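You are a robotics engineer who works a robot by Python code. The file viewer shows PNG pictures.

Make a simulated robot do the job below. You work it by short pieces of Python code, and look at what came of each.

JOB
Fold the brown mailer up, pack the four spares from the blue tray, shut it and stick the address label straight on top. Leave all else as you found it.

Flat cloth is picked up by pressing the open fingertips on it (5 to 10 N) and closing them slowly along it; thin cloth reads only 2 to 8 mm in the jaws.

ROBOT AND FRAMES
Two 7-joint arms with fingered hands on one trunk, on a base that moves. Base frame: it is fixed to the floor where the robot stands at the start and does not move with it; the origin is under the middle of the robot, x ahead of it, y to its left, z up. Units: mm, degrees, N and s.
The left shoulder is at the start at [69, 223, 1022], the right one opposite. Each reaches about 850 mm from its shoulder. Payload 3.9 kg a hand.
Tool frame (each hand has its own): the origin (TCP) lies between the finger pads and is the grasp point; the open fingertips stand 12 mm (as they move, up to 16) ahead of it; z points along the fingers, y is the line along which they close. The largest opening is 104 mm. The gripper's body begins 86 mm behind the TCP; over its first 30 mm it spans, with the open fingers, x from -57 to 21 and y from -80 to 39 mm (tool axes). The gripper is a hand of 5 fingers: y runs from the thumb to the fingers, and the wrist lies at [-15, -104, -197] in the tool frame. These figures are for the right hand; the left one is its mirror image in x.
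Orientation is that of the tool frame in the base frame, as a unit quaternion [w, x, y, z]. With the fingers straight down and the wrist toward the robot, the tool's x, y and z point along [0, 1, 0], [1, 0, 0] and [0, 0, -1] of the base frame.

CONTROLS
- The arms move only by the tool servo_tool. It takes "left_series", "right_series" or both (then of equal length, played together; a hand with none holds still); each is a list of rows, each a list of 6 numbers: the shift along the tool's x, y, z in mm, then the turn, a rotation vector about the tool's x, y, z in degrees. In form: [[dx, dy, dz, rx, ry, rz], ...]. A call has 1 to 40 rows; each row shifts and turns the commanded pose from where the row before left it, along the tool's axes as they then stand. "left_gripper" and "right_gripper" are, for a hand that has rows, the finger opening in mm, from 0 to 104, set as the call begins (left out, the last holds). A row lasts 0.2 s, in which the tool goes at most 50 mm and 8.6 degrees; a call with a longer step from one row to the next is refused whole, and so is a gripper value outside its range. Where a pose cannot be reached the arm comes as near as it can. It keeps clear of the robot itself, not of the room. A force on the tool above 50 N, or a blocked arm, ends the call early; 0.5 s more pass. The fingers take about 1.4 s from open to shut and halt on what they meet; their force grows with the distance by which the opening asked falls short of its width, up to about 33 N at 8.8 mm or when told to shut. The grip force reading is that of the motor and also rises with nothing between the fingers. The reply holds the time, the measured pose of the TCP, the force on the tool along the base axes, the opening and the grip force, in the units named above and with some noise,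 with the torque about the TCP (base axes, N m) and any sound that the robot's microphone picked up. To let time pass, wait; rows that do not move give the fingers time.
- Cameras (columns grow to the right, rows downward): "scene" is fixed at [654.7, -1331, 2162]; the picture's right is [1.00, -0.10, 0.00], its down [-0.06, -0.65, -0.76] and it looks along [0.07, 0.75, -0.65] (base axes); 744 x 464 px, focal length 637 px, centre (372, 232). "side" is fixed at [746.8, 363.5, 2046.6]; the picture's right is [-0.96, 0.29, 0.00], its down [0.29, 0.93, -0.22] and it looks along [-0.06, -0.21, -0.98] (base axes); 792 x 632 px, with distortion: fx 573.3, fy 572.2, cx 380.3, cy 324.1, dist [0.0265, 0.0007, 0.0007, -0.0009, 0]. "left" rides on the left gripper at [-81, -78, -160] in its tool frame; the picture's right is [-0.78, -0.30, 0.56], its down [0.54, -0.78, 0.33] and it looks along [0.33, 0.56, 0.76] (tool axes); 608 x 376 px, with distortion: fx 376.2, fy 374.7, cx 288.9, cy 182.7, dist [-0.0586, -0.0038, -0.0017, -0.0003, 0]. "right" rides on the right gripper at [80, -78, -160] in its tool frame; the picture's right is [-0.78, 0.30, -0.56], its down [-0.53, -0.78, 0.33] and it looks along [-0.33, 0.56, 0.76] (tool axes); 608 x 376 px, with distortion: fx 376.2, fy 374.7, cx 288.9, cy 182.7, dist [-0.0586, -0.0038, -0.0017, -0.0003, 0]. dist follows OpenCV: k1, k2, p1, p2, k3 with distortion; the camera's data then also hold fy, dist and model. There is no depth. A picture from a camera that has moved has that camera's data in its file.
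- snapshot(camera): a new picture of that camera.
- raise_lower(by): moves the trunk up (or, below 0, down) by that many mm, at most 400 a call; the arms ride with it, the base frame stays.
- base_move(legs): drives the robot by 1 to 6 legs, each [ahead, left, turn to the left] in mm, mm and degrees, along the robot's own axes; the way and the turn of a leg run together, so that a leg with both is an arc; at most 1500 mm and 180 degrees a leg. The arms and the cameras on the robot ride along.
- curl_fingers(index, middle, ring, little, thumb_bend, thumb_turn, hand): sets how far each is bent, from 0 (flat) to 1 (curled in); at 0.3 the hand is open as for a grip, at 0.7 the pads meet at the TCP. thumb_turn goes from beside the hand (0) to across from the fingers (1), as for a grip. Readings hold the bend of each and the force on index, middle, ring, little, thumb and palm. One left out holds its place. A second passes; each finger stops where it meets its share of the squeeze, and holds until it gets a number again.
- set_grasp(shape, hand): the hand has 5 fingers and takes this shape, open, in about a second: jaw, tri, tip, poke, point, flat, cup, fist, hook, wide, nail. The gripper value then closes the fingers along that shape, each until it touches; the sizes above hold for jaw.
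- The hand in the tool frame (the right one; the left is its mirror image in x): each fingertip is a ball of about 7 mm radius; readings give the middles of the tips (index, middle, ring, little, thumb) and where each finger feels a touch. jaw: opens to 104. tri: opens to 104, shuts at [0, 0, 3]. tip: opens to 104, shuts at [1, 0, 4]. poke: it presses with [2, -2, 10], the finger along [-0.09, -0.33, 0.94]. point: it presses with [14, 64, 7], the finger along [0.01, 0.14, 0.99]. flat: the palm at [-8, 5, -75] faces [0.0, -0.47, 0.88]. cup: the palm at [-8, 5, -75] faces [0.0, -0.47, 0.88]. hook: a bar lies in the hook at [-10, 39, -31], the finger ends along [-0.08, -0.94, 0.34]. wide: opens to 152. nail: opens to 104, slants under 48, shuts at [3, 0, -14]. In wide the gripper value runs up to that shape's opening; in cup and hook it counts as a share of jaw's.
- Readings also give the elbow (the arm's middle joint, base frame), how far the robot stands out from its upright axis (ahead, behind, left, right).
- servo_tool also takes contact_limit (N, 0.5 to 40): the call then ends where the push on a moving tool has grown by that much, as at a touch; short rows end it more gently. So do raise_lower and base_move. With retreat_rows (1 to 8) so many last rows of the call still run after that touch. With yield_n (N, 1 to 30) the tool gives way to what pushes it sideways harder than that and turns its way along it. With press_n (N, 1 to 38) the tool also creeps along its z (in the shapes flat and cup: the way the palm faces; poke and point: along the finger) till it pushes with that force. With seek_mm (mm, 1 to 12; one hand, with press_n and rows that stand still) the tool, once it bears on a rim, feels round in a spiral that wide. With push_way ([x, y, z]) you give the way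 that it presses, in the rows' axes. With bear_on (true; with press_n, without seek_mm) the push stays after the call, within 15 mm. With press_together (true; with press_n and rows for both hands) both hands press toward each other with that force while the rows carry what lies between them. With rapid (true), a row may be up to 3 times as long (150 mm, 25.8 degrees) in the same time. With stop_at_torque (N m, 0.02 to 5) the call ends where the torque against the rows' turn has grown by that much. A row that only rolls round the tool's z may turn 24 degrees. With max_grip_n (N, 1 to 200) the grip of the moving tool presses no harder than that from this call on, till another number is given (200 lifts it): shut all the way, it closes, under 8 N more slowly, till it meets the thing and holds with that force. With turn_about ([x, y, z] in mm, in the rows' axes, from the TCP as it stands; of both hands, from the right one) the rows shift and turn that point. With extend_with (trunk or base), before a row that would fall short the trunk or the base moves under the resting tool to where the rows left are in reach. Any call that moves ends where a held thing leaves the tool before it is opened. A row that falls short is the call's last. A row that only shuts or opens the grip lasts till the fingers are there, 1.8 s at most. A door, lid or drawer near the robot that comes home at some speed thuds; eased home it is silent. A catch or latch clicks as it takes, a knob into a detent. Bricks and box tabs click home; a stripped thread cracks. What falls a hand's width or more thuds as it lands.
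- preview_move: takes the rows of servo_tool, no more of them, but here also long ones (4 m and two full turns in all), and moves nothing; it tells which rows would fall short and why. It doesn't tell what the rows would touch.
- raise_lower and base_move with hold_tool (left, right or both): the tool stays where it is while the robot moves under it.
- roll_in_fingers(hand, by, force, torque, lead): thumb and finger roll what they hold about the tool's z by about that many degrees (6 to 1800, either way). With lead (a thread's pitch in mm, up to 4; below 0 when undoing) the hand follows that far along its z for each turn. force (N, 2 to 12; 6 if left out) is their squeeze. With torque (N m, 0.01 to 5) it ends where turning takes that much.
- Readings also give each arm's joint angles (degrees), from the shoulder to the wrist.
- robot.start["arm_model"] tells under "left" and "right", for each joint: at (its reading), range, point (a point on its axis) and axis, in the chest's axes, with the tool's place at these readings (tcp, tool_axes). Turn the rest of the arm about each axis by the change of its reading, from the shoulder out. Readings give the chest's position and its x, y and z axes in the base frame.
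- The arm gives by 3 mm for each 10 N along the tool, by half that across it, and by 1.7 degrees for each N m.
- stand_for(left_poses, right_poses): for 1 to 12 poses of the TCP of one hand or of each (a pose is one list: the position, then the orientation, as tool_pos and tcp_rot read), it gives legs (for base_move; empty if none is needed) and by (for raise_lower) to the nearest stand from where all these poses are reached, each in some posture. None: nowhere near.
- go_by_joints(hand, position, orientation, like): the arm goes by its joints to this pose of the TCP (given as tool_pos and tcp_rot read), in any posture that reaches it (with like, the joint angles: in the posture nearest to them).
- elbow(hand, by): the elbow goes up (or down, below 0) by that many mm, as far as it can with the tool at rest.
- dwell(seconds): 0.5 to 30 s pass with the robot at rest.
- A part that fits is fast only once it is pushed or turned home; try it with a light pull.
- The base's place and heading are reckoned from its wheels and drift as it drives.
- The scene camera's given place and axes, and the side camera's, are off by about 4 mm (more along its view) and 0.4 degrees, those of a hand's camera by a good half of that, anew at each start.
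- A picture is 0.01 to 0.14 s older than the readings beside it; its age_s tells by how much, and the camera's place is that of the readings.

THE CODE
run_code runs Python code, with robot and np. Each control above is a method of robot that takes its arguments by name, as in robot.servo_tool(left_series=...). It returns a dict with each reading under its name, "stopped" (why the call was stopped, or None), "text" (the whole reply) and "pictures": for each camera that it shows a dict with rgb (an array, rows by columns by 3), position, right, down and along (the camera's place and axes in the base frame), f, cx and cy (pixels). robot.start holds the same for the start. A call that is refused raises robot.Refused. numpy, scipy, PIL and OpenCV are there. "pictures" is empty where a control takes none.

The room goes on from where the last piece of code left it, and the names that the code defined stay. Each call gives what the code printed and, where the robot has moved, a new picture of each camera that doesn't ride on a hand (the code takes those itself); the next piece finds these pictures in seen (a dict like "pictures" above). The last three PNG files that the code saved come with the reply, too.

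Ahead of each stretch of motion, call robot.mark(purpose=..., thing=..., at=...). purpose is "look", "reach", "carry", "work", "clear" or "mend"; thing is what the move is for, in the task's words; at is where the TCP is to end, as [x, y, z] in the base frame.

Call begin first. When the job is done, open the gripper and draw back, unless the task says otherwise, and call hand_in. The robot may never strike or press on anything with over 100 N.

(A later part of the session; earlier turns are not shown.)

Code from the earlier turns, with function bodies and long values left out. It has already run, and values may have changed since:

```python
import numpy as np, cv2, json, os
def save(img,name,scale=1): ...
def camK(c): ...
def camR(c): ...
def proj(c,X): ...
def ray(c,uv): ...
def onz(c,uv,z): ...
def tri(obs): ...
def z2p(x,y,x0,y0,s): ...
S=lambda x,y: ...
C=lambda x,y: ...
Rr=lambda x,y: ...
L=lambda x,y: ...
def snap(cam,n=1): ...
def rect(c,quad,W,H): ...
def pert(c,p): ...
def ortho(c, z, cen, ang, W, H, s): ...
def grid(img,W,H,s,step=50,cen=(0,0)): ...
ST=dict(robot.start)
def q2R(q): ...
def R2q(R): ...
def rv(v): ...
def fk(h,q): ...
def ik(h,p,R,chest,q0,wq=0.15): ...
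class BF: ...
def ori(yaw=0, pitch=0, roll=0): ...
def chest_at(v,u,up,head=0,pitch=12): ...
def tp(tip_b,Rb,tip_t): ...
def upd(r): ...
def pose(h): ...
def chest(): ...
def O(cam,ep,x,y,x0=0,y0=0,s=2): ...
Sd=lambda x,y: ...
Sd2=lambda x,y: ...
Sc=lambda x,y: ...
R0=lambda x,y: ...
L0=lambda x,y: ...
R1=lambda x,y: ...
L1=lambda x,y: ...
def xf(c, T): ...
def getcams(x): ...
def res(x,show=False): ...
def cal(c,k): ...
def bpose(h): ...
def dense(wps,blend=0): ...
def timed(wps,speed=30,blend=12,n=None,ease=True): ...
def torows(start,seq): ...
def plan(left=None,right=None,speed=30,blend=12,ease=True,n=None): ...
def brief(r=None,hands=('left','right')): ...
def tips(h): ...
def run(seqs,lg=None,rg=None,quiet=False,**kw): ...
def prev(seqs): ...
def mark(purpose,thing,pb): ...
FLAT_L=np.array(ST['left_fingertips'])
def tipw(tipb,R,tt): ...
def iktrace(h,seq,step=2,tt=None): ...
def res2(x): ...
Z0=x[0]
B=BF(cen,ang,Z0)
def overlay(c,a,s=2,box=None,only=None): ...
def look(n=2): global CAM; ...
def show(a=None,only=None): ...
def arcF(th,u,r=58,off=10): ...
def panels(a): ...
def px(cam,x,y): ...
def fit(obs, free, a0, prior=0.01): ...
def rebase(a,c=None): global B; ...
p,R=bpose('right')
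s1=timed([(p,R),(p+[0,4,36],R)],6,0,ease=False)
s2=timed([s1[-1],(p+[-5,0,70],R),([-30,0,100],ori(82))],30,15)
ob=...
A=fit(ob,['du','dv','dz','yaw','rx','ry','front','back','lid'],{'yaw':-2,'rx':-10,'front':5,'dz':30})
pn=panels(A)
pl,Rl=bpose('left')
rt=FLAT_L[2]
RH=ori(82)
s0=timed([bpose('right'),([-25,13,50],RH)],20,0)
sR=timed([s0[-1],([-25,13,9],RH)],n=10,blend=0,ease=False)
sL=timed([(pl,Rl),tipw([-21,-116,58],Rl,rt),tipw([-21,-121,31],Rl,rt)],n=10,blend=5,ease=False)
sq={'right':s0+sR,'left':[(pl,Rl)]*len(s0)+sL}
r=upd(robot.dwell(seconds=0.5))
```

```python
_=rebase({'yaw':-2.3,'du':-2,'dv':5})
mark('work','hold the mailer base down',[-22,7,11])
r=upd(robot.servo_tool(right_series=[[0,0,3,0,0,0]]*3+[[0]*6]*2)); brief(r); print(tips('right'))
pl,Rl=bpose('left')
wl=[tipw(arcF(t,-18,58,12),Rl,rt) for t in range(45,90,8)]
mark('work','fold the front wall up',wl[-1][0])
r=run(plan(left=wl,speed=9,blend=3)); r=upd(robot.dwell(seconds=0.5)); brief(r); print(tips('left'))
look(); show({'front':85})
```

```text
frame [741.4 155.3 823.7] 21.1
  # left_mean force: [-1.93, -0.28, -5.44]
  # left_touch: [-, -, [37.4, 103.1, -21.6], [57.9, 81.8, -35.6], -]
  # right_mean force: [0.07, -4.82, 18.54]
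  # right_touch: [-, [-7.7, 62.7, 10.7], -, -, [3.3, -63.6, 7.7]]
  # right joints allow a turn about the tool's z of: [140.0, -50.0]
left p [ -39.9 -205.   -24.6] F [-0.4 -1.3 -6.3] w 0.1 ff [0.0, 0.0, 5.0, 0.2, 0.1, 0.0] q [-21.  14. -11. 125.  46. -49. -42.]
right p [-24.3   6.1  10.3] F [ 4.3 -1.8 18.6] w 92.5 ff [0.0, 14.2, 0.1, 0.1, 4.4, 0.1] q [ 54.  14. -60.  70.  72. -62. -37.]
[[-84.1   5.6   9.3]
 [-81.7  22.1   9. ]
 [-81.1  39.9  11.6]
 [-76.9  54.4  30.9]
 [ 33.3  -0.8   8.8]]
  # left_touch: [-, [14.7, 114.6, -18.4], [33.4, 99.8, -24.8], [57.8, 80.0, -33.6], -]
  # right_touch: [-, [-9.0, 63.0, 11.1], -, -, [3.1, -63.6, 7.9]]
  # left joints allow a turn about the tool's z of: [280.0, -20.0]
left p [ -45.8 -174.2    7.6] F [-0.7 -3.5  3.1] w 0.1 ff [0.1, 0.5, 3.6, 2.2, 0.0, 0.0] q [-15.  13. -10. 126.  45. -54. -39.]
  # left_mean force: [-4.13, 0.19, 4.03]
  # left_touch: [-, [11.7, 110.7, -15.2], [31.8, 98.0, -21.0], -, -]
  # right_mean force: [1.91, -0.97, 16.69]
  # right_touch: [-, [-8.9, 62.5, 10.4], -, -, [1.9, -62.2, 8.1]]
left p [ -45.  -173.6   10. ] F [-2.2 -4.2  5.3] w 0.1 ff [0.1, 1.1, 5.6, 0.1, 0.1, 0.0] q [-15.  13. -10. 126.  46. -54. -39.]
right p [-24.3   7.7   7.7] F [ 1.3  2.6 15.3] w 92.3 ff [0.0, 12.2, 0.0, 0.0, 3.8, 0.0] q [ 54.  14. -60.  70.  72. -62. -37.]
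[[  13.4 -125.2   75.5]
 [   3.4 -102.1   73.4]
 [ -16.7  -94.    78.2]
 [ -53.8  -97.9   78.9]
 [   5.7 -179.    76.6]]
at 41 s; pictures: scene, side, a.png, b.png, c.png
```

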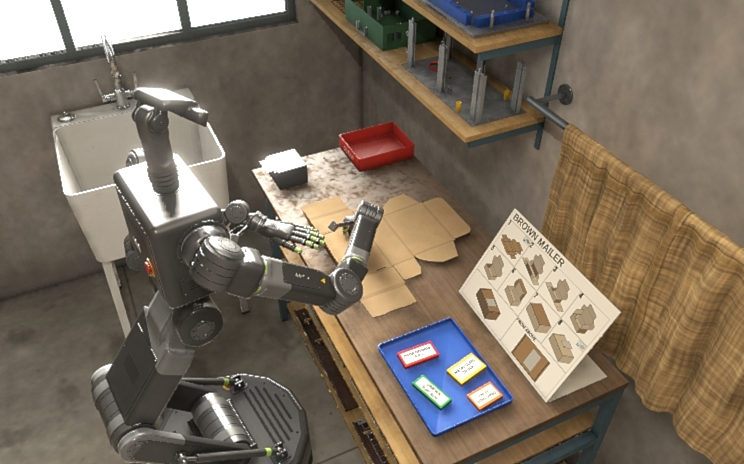

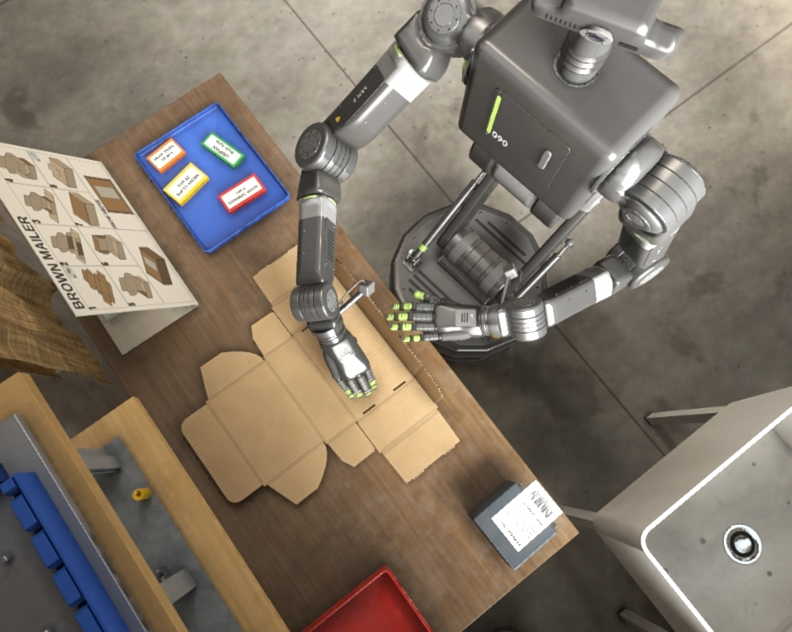

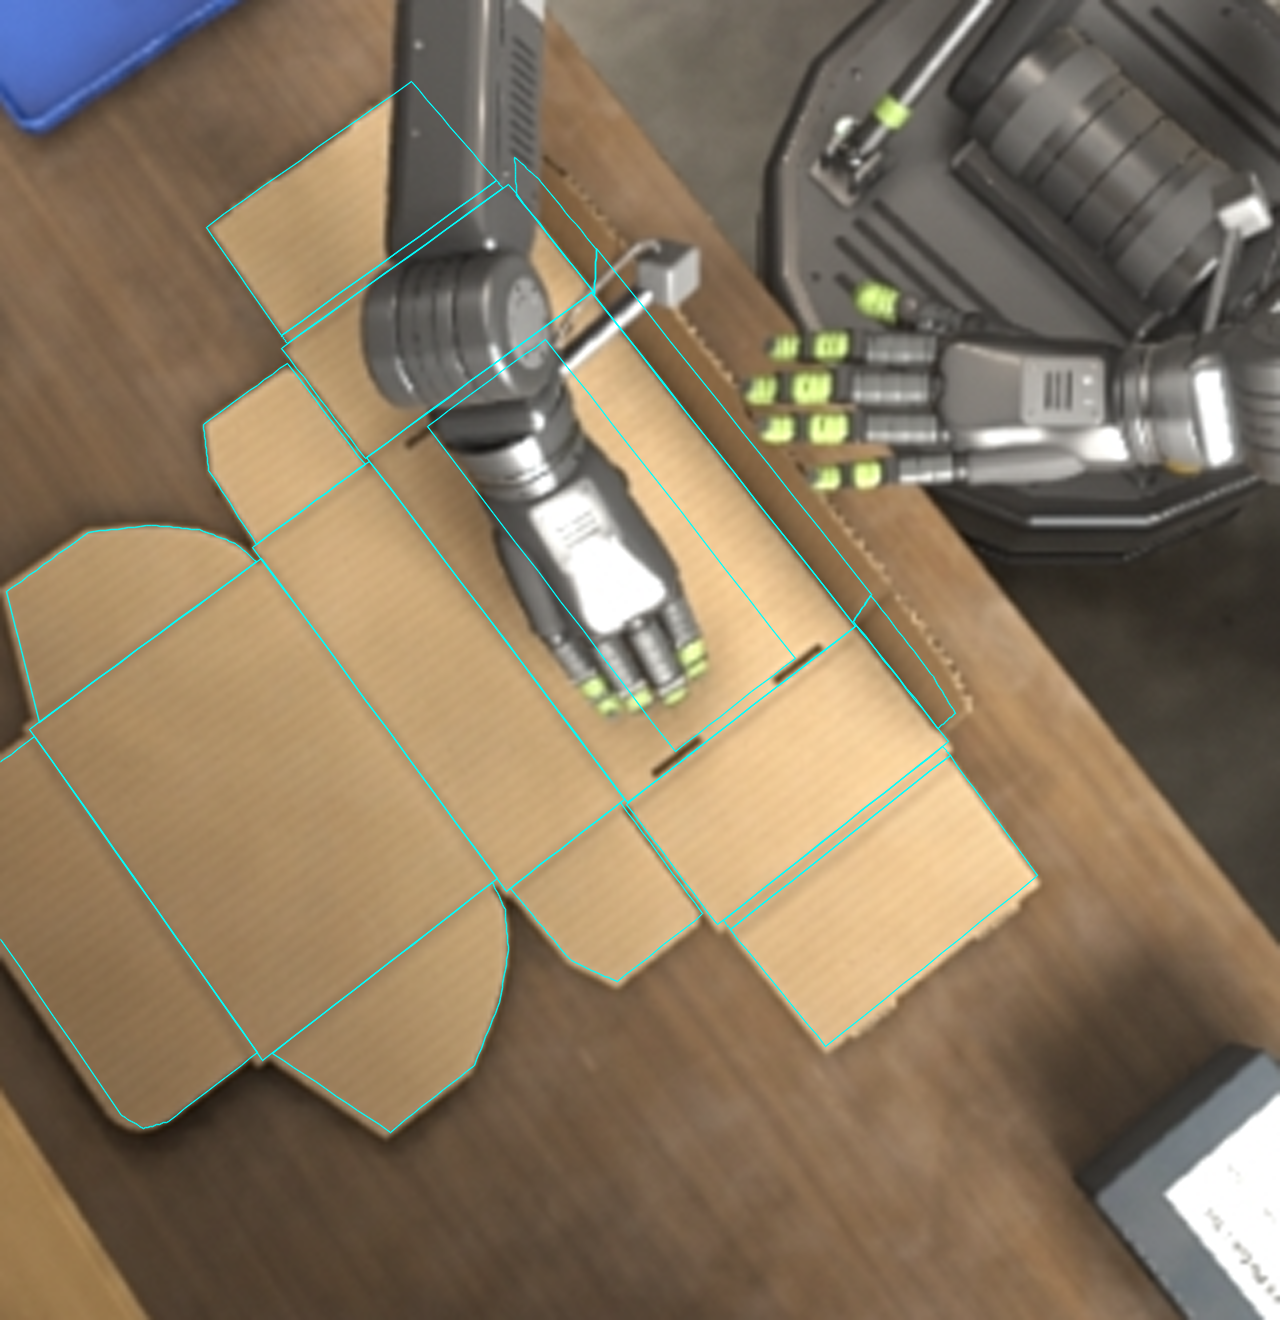

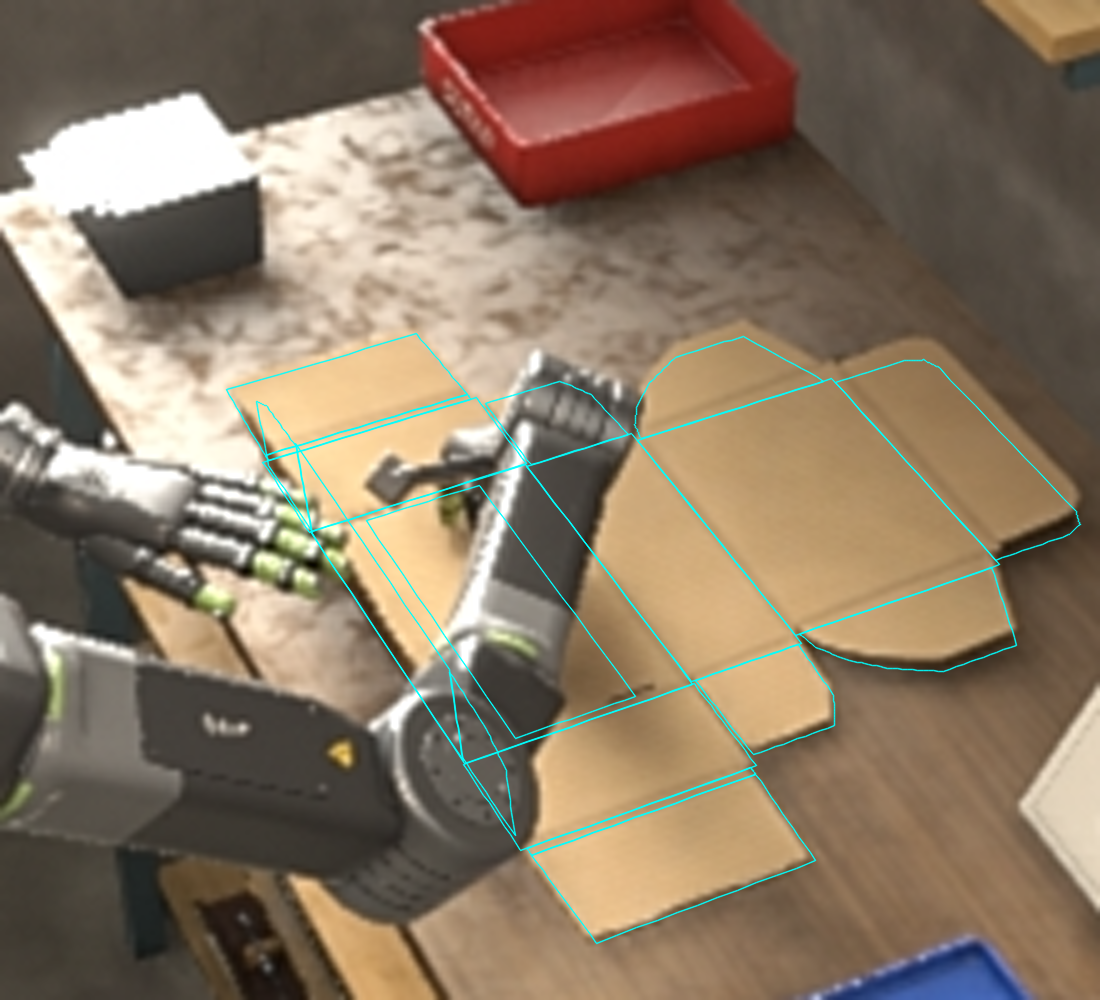

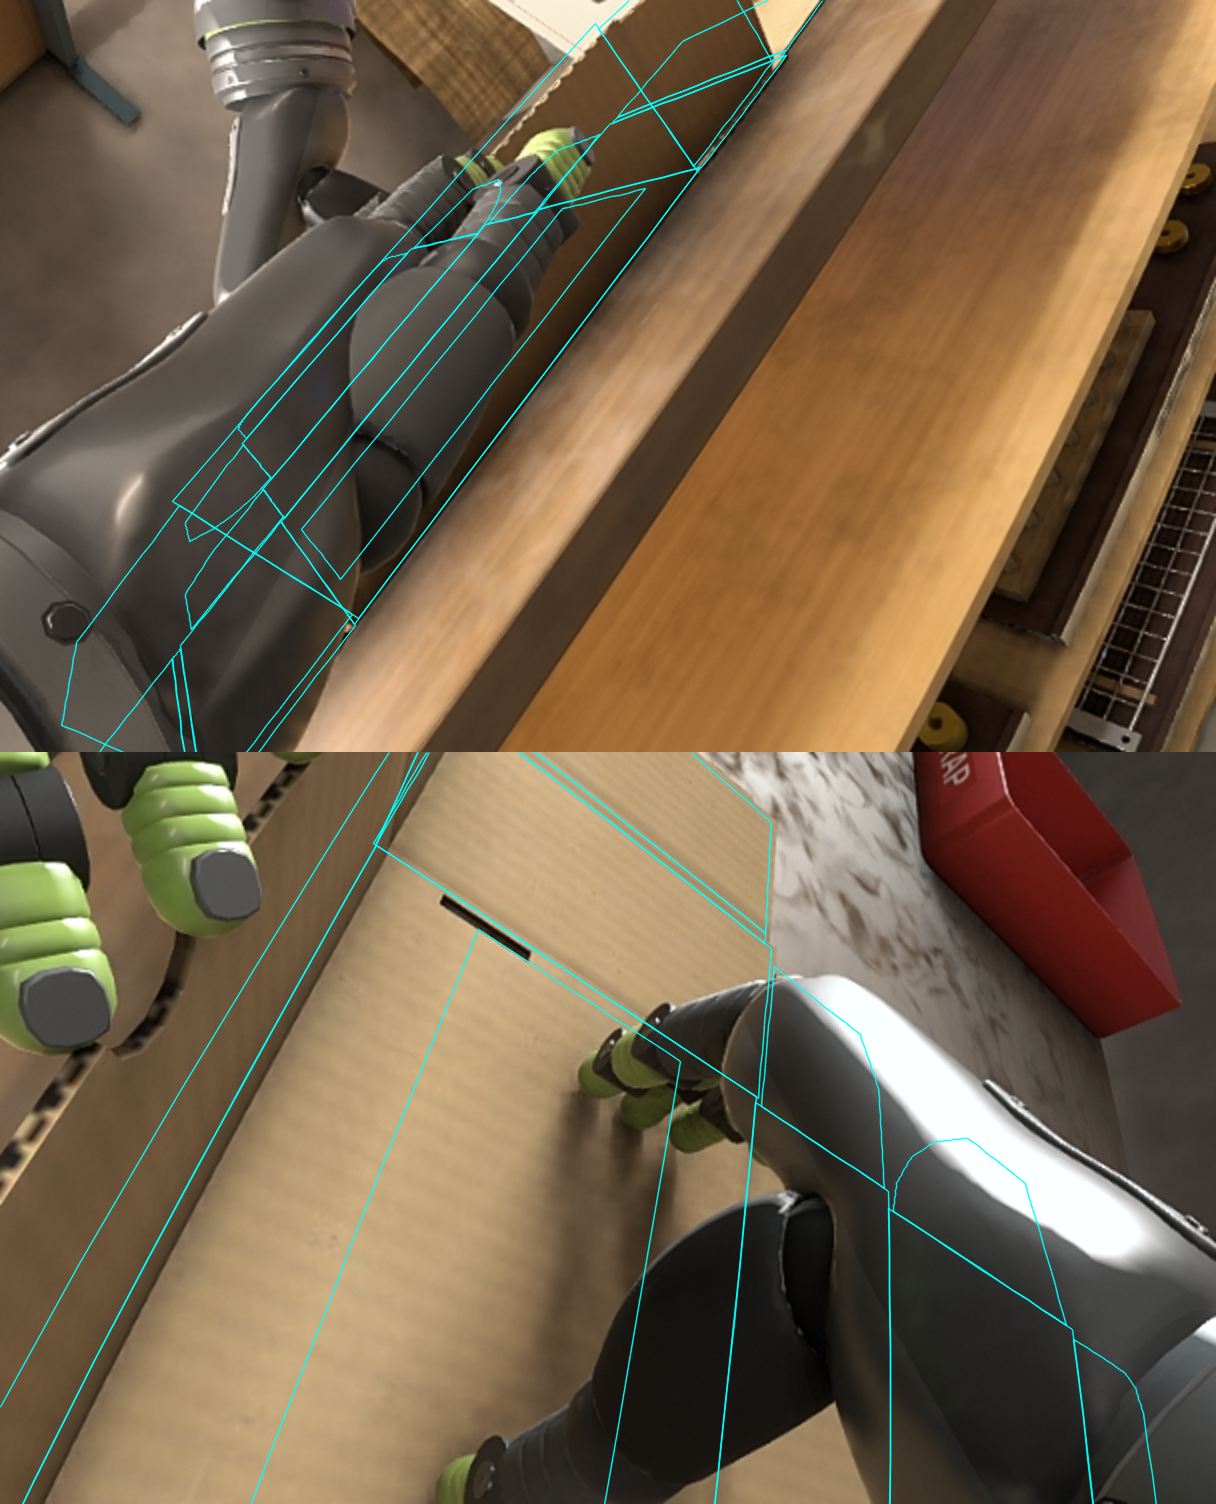

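```python
ob=[('side','front',(2,3),722,366),('side','front',(2,3),870,548),('side','frontL',2,970,707),('left','front',(2,3),540,100),('right','front',(2,3),50,1110),('right','front',(2,3),265,812),
('side','base',3,624,805),('side','inL',1,1040,884),('side','inL',2,828,1051),('side','inR',2,205,228),('side','base',2,366,461),('scene','inR',1,597,941),('scene','inR',2,814,856),
('side','wingL',5,387,1139),('scene','wingL',5,745,320),('scene','wingR',5,1015,629),('side','wingR',5,2,593),('side','lid',3,258,1066),('scene','lid',2,1000,545),('scene','lid',3,840,363),('side','back',3,505,892),('scene','back',2,801,630)]
A=fit(ob,['du','dv','yaw','front','back','lid'],{'front':75})
pl,Rl=bpose('left')
mark('work','fold the front wall up',pl+[0,-32,-22])
r=run(plan(left=[(pl+[0,-24,-8],Rl),(pl+[0,-40,-24],Rl)],speed=12,blend=5)); r=upd(robot.dwell(seconds=0.5)); brief(r); print(tips('left'))
look(); show({**A,'front':55},['front','frontL','frontR','base'])
```

```text
{'front': 76.6, 'du': -2.2, 'dv': 1.4, 'yaw': -0.1, 'back': 6.4, 'lid': -5.0}
res [1.6 2.3 0.5 0.5 0.2 0.8 1.  1.  0.7 0.7 0.2 0.5 0.3 0.3 0.3 0.4 0.6 0.1 0.5 1.6 0.7 0.1]
  # left_touch: [-, [8.4, 103.8, -13.7], -, -, -]
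  # right_touch: [-, [-9.0, 61.9, 10.2], -, -, [3.0, -62.9, 8.3]]
  # left joints allow a turn about the tool's z of: [280.0, -30.0]
left p [ -46.3 -213.2  -19.7] F [-0.3 -0.2  1.1] w 0.1 ff [0.0, 0.6, 0.2, 0.1, 0.0, 0.0] q [-23.  14. -10. 127.  47. -48. -44.]
  # left_mean force: [-0.19, 0.03, 1.11]
  # left_touch: [-, [7.5, 103.3, -13.3], -, -, -]
  # right_mean force: [0.9, -0.53, 16.91]
  # right_touch: [-, [-8.1, 61.3, 11.8], -, -, [2.7, -61.2, 8.1]]
left p [ -46.4 -213.3  -19.8] F [0.6 0.5 0.4] w 0.1 ff [0.0, 0.7, 0.0, 0.1, 0.0, 0.1] q [-23.  14. -10. 127.  47. -48. -44.]
right p [-24.    7.6   9.3] F [-0.5  0.7 16.4] w 93.6 ff [0.0, 13.4, 0.0, 0.0, 3.4, 0.1] q [ 54.  14. -60.  70.  72. -62. -37.]
[[  12.4 -163.5   44.2]
 [   1.9 -139.9   44.2]
 [ -19.3 -133.1   43.9]
 [ -55.1 -137.8   44.7]
 [   4.7 -217.3   46.5]]
at 45 s; pictures: scene, side, a.png, b.png, c.png
```

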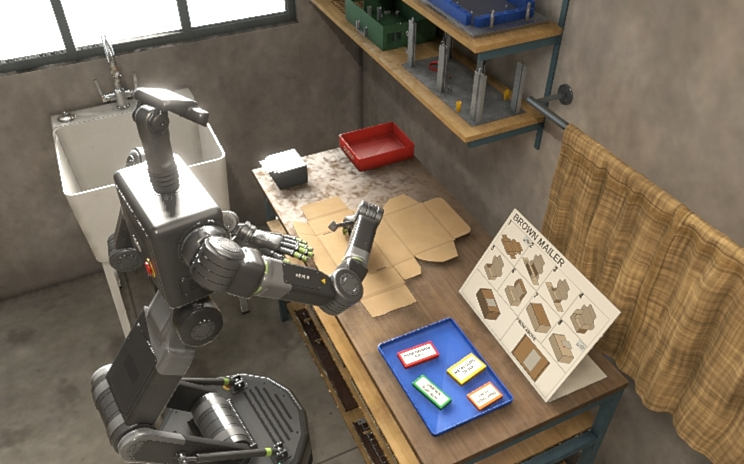

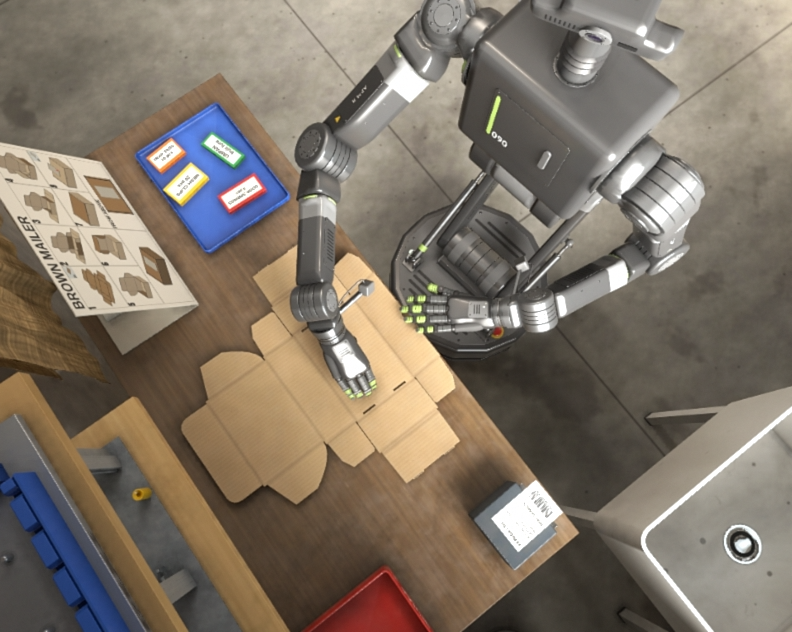

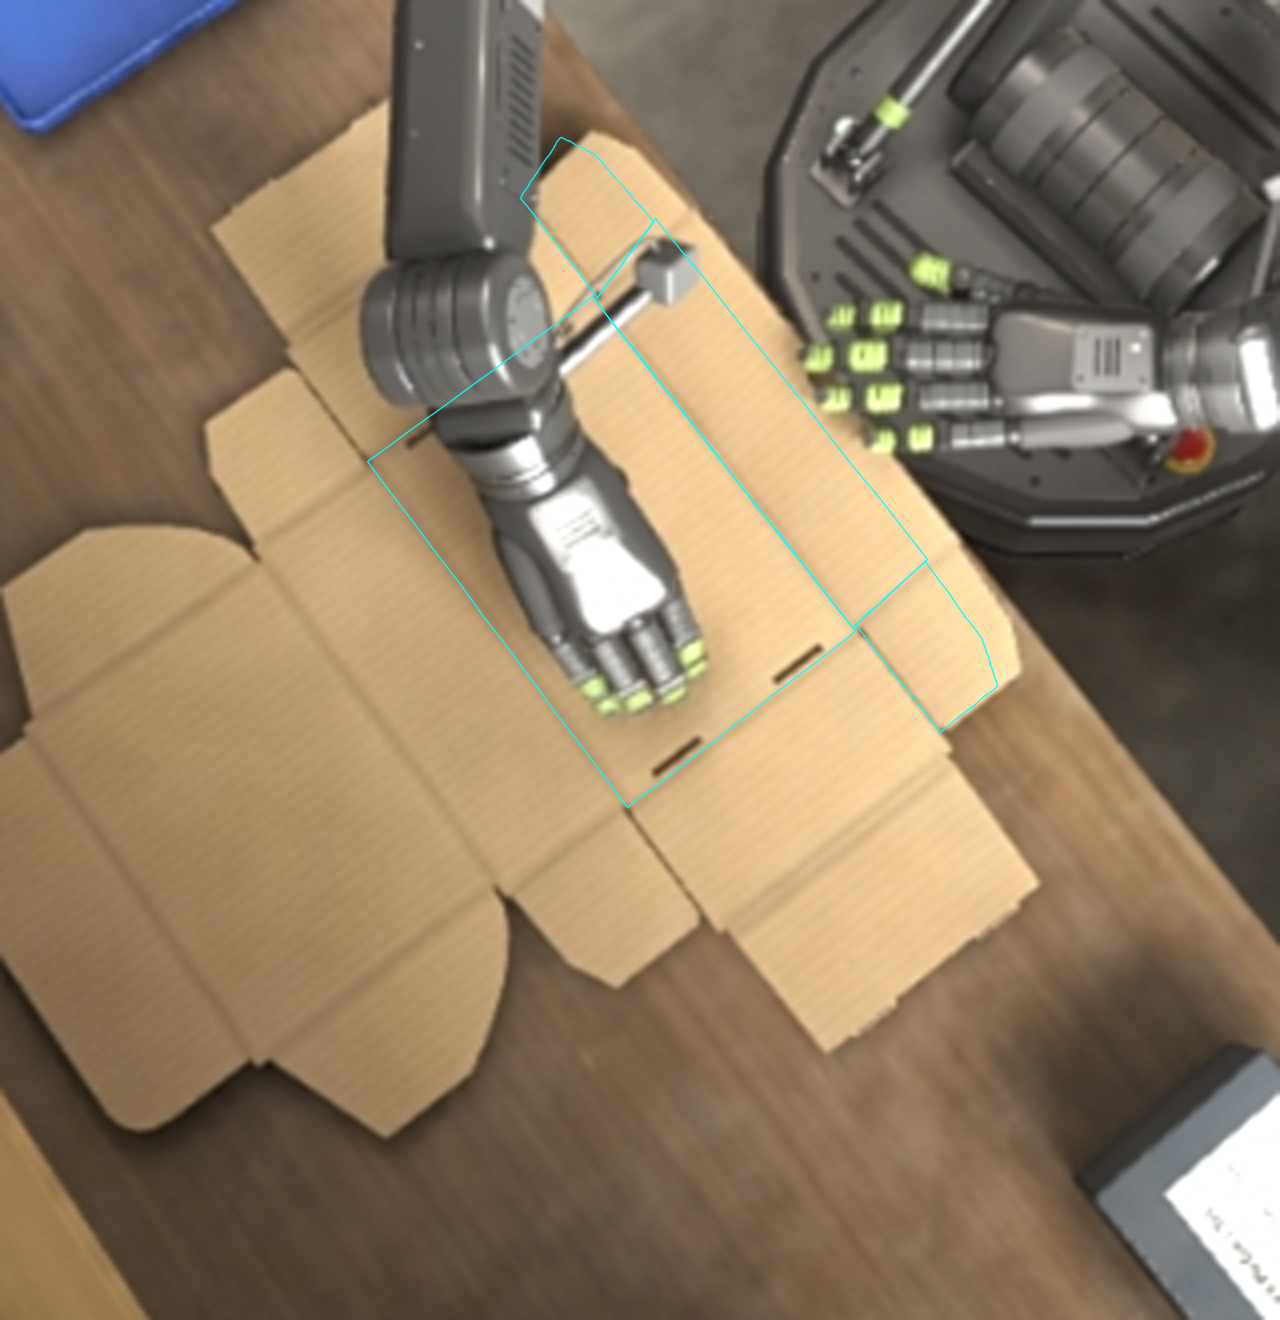

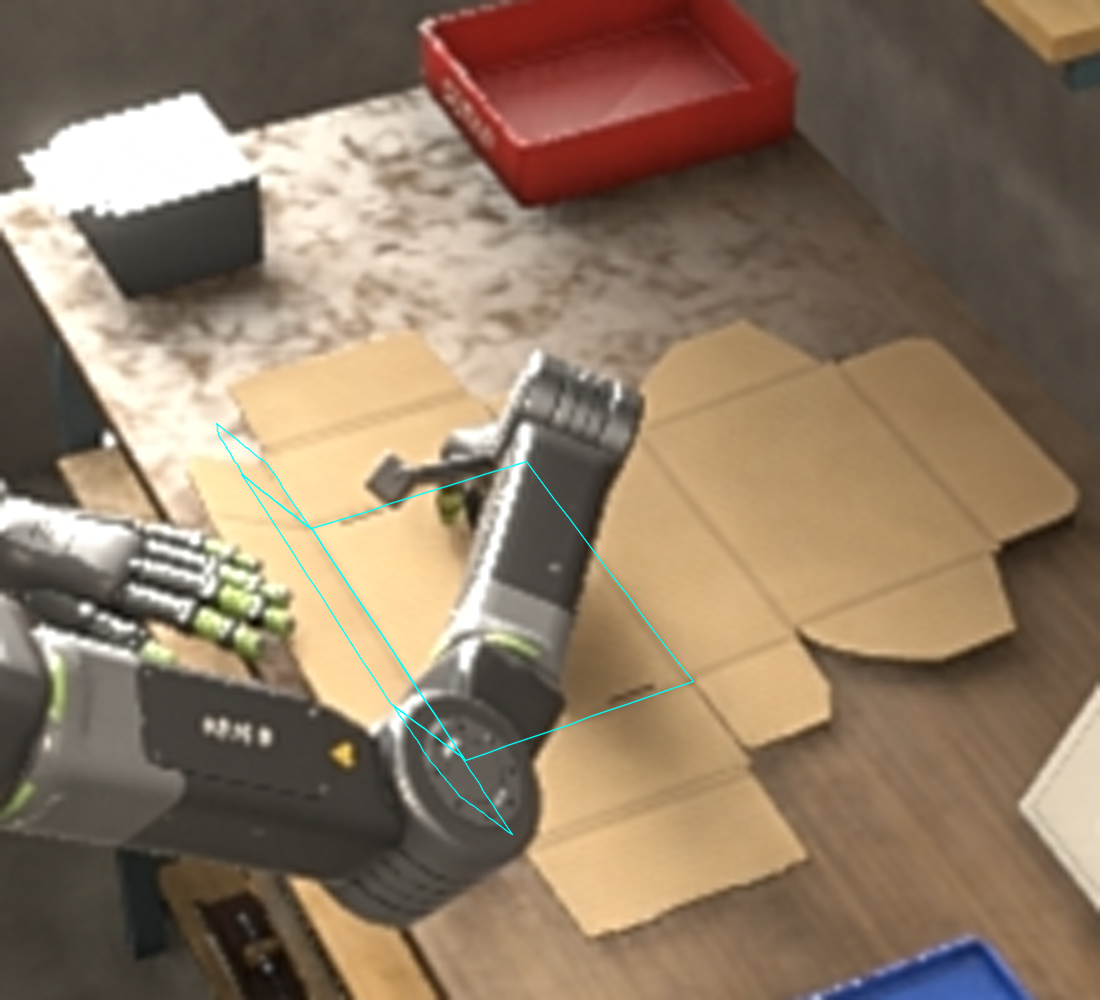

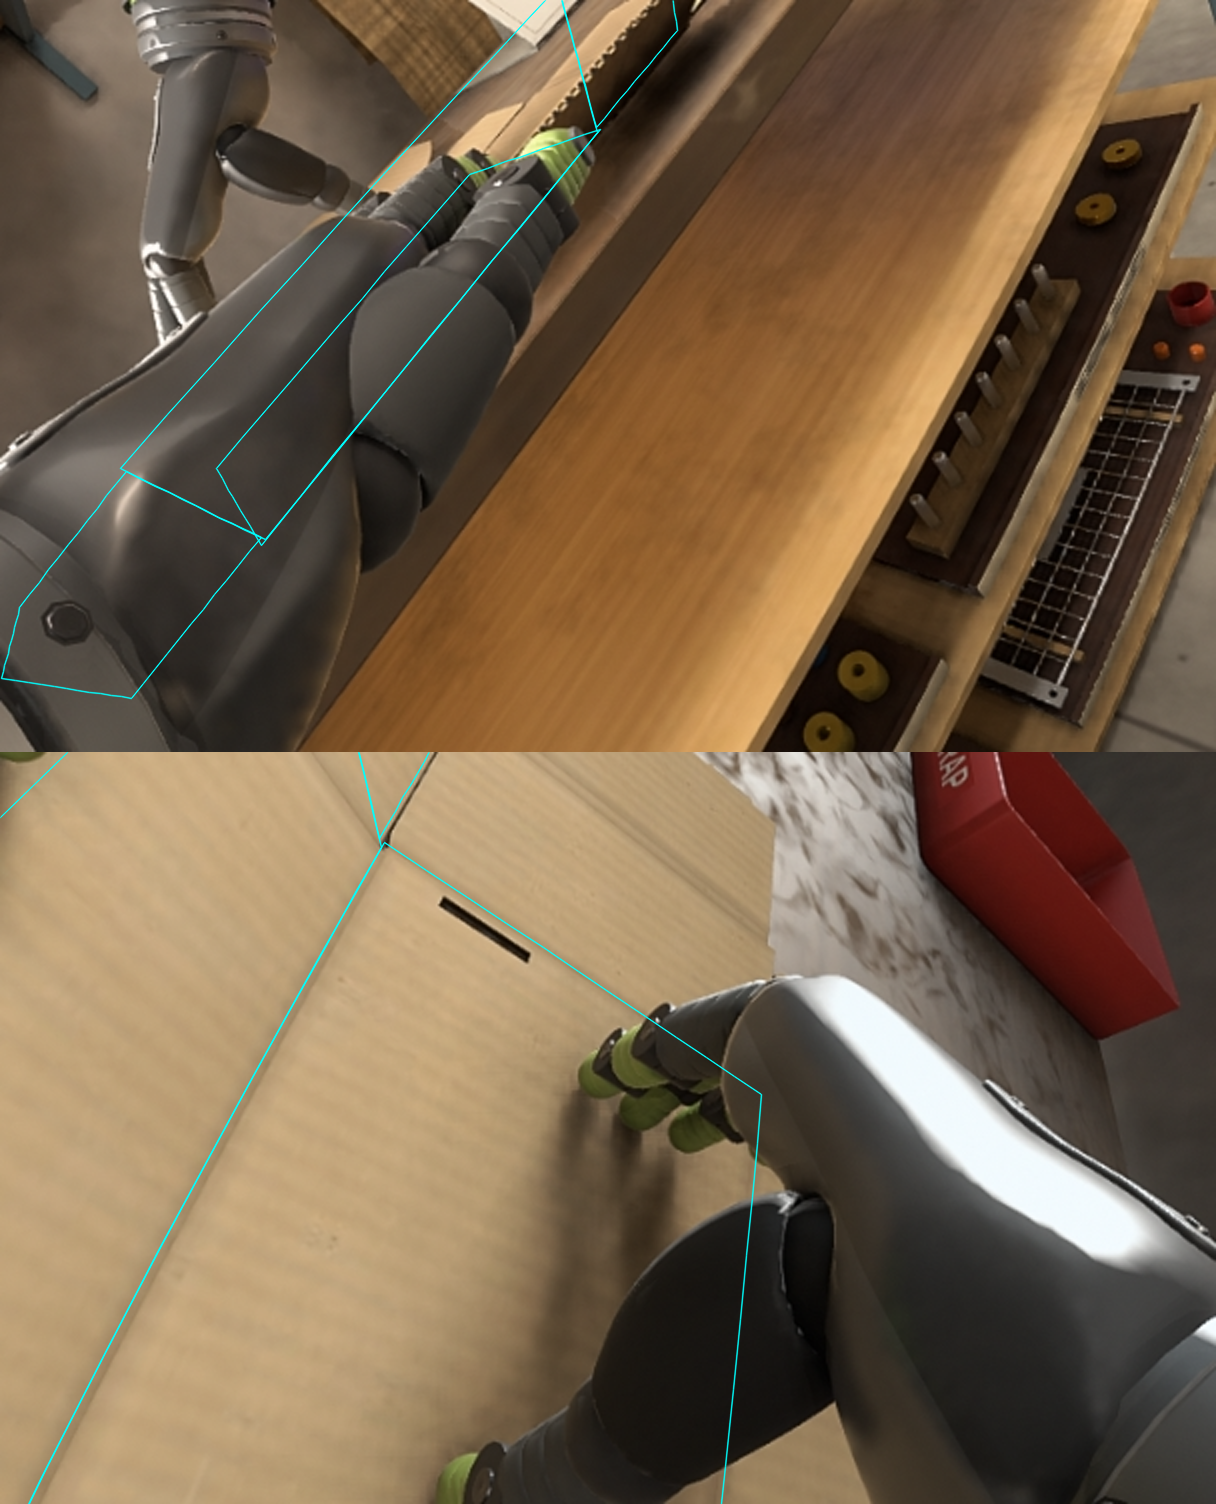

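```python
A=rebase(A)
RL2=ori(-42,34)
wl=[tipw([-24,-158,46],ori(-41,28),rt),tipw([-34,-168,32],RL2,rt),tipw([-38,-160,16],RL2,rt),tipw([-40,-145,14],RL2,rt)]
sq=plan(left=wl,speed=14,blend=4); r=prev(sq)
mark('reach','front wall of the mailer',wl[-1][0])
if 'every row' in r['text']:
    r=run(sq); print(tips('left')); look(); show({**A,'front':38},['front','frontL','frontR','base'])
```

```text
frame [741.9 157.9 823.7] 21.0
every row is in reach
left fingertips at the last pose, as now bent (base frame): [[576.0, 102.0, 846.0], [596.0, 119.0, 848.0], [594.0, 142.0, 846.0], [578.0, 173.0, 844.0], [523.0, 91.0, 842.0]]
  # right_touch: [-, [-10.3, 62.2, 12.3], -, -, [3.2, -61.5, 8.0]]
  # left joints allow a turn about the tool's z of: [270.0, -40.0]
left p [ -58.4 -215.8  -52.3] F [-0.  -0.3  0.6] w 0.1 ff [0.1, 0.1, 0.0, 0.0, 0.0, 0.1] q [-24.  24. -12. 116.  76. -32. -67.]
[[  -4.7 -175.3   21.9]
 [ -14.2 -150.8   23.3]
 [ -35.4 -143.9   22. ]
 [ -71.3 -147.4   19.1]
 [ -13.9 -228.6   17.6]]
at 49 s; pictures: scene, side, a.png, b.png, c.png
```

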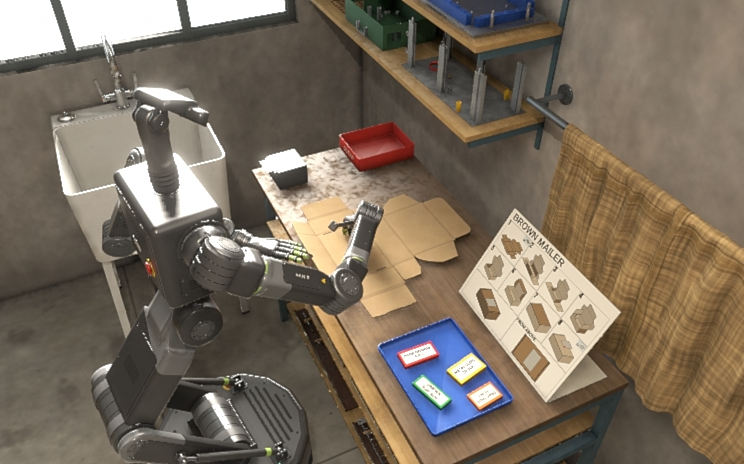

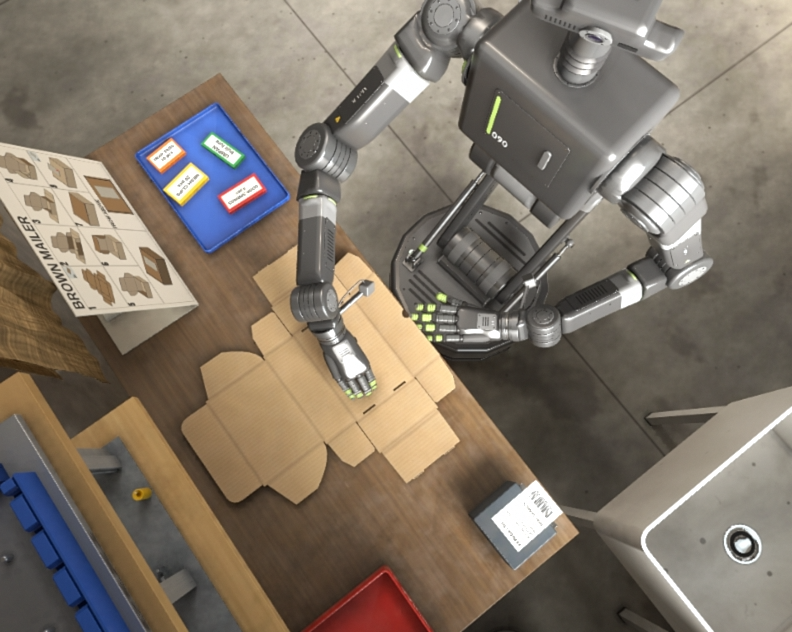

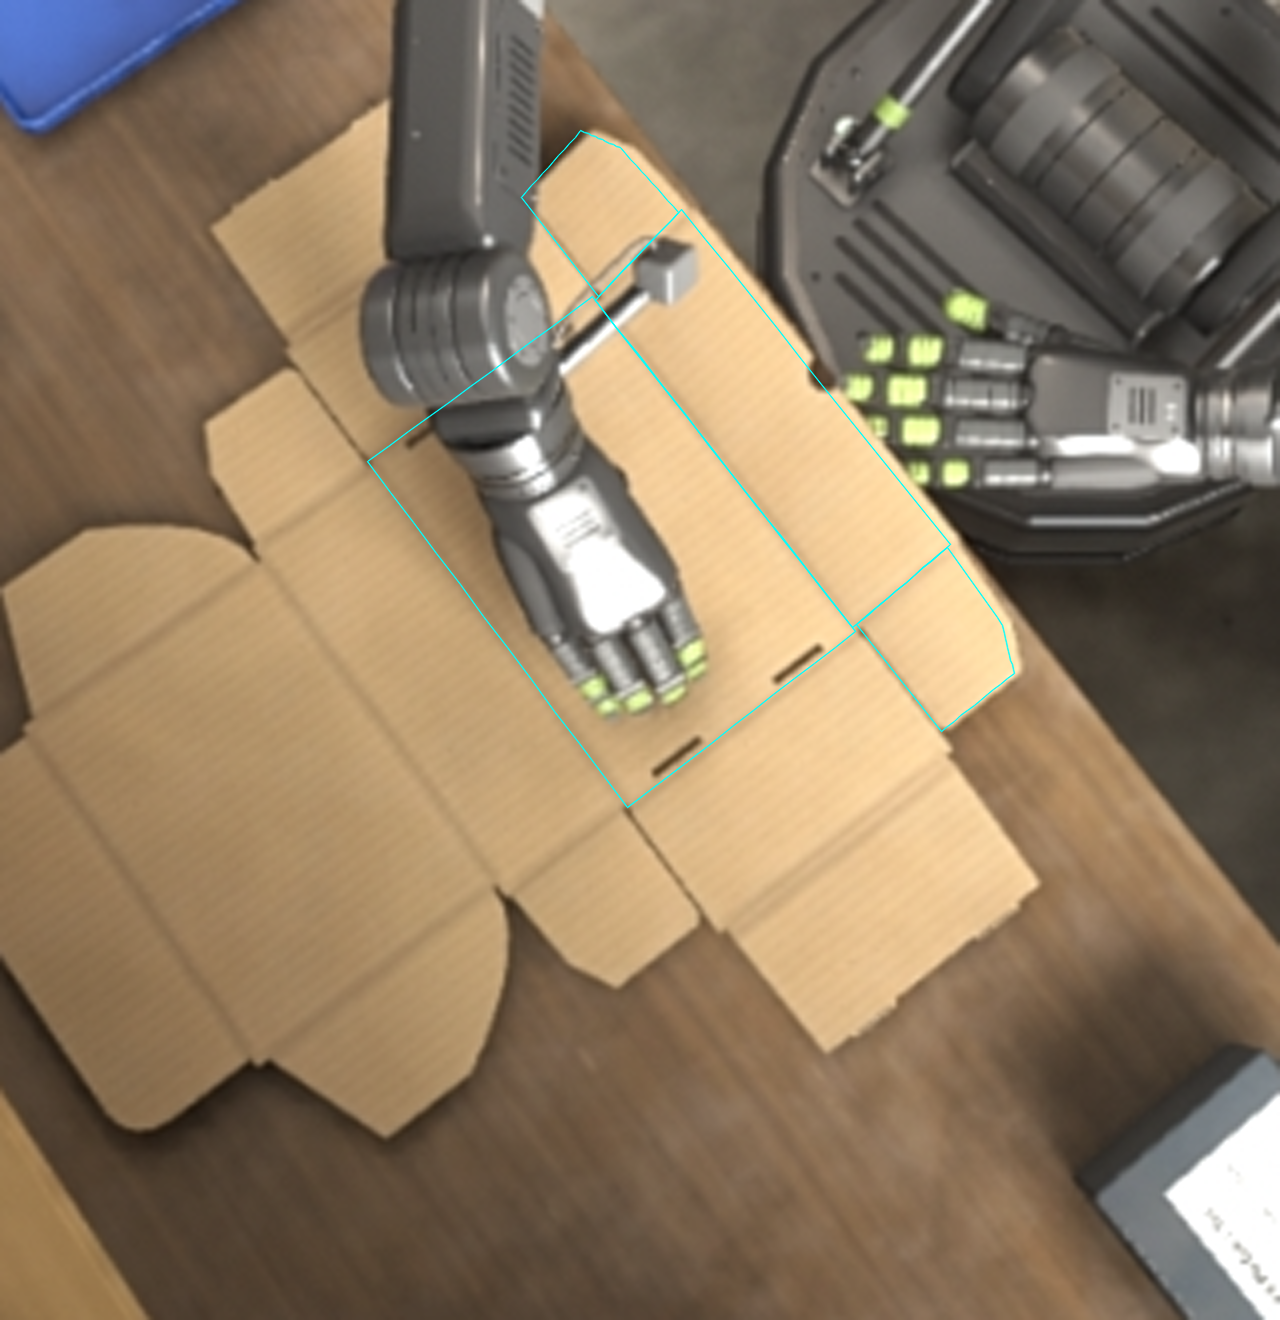

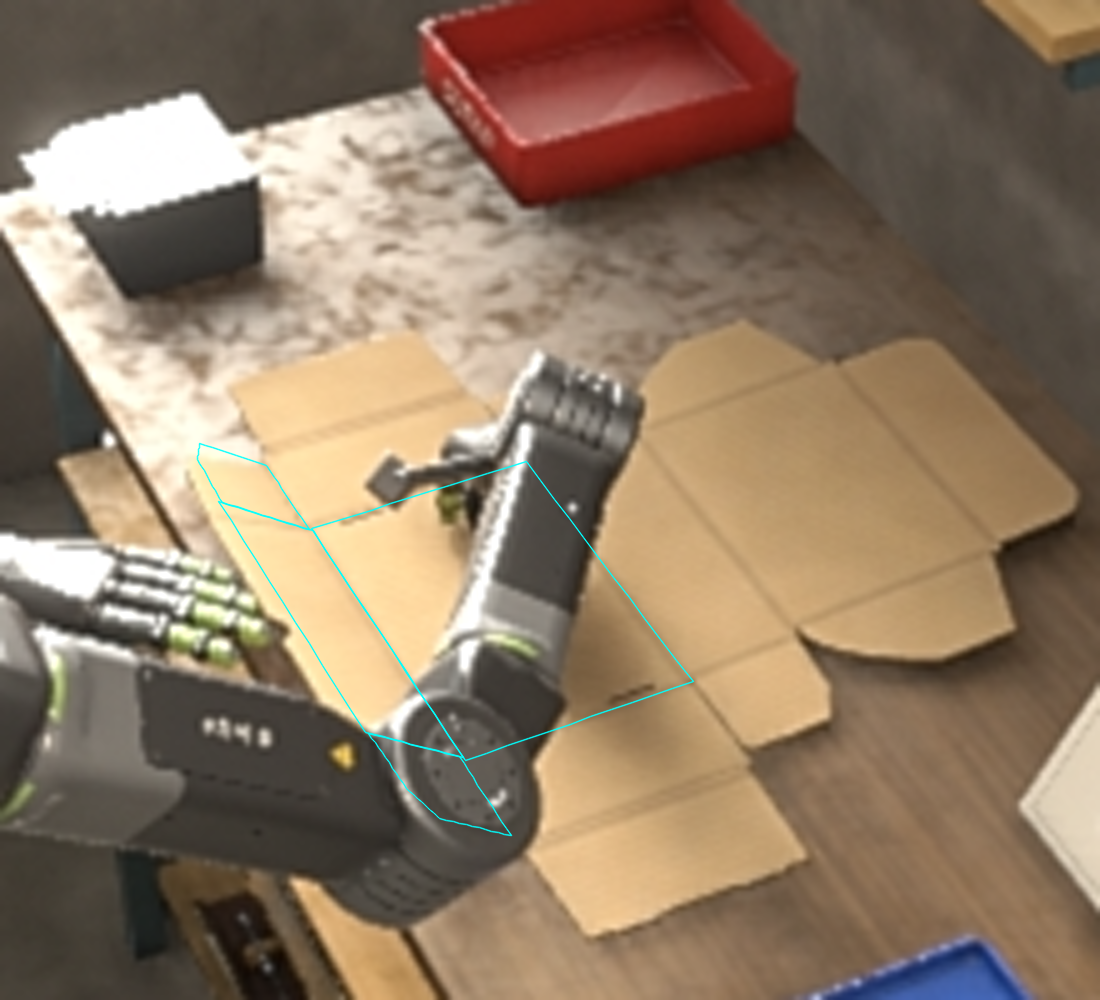

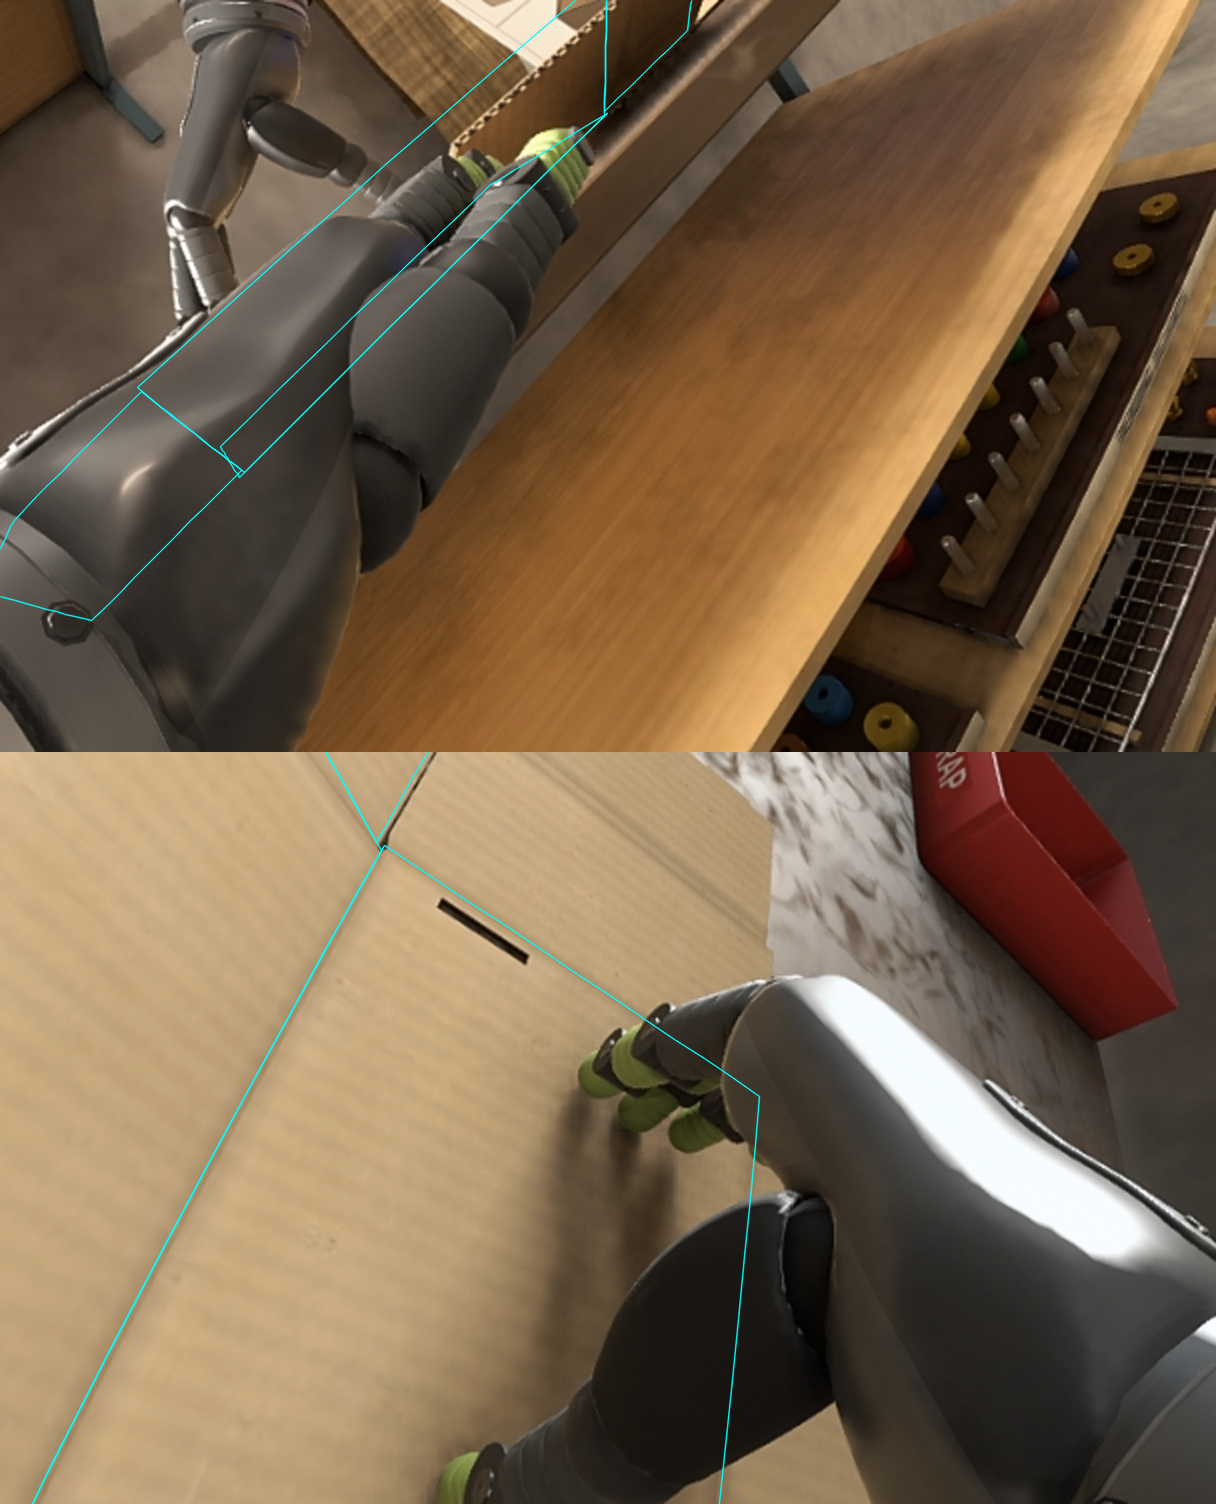

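```python
FLAT_L=np.array(ST['left_fingertips']); rt=FLAT_L[2]; print(FLAT_L,ST['left_bend'])
RL3=ori(-42,24)
ths=list(range(30,123,6))+[122]
wl=[tipw([-40,-138,14],RL2,rt)]+[tipw(arcF(t,-40,52-4*(t-30)/92,13-2*(t-30)/92),ori(-42,34-12*max(0,t-60)/62),rt) for t in ths]
sq=plan(left=wl,speed=10,blend=3); print(len(sq['left']))
mark('work','fold the front wall up',wl[-1][0])
r=run(sq); r=upd(robot.dwell(seconds=0.5)); brief(r); print(tips('left'))
look(); show({**A,'front':120},['front','frontL','frontR','base'])
```

```text
[[-12.2  96.1 -25.4]
 [ 11.3 106.6 -20. ]
 [ 31.7  98.2 -24. ]
 [ 55.8  74.2 -36.2]
 [-41.3  55.7 -47.1]] [0.0, 0.0, 0.0, 0.01, 0.32, 0.0]
13
  # left_touch: [-, -, [38.0, 107.8, -26.7], -, -]
  # right_touch: [-, [-8.8, 61.8, 11.6], -, -, [3.4, -60.7, 7.6]]
  # left joints allow a turn about the tool's z of: [270.0, -40.0]
left p [ -75.1 -142.   -11.3] F [ 1.2 -3.3  1.2] w 0.1 ff [0.0, 0.0, 2.9, 0.0, 0.0, 0.0] q [ -6.  22. -12. 118.  52. -52. -36.]
  # left_mean force: [-2.4, -1.94, 1.05]
  # left_touch: [-, -, [37.5, 107.4, -27.0], -, -]
  # right_mean force: [1.25, 0.61, 16.68]
  # right_touch: [-, [-8.9, 61.9, 11.0], -, -, [3.0, -62.2, 8.2]]
left p [ -74.8 -141.    -9.2] F [ 0.9 -2.8  2.4] w 0.1 ff [0.0, 0.0, 3.2, 0.0, 0.0, 0.1] q [ -6.  22. -12. 118.  52. -52. -36.]
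right p [-22.1   6.4   9.2] F [-0.8  1.8 16.1] w 92.3 ff [0.1, 11.6, 0.1, 0.0, 4.6, 0.1] q [ 54.  14. -60.  70.  72. -62. -37.]
[[ -12.7  -91.    51.5]
 [ -22.2  -66.5   50.7]
 [ -43.9  -57.7   55.1]
 [ -79.4  -63.4   53.3]
 [ -21.7 -144.4   55.7]]
at 53 s; pictures: scene, side, a.png, b.png, c.png
```

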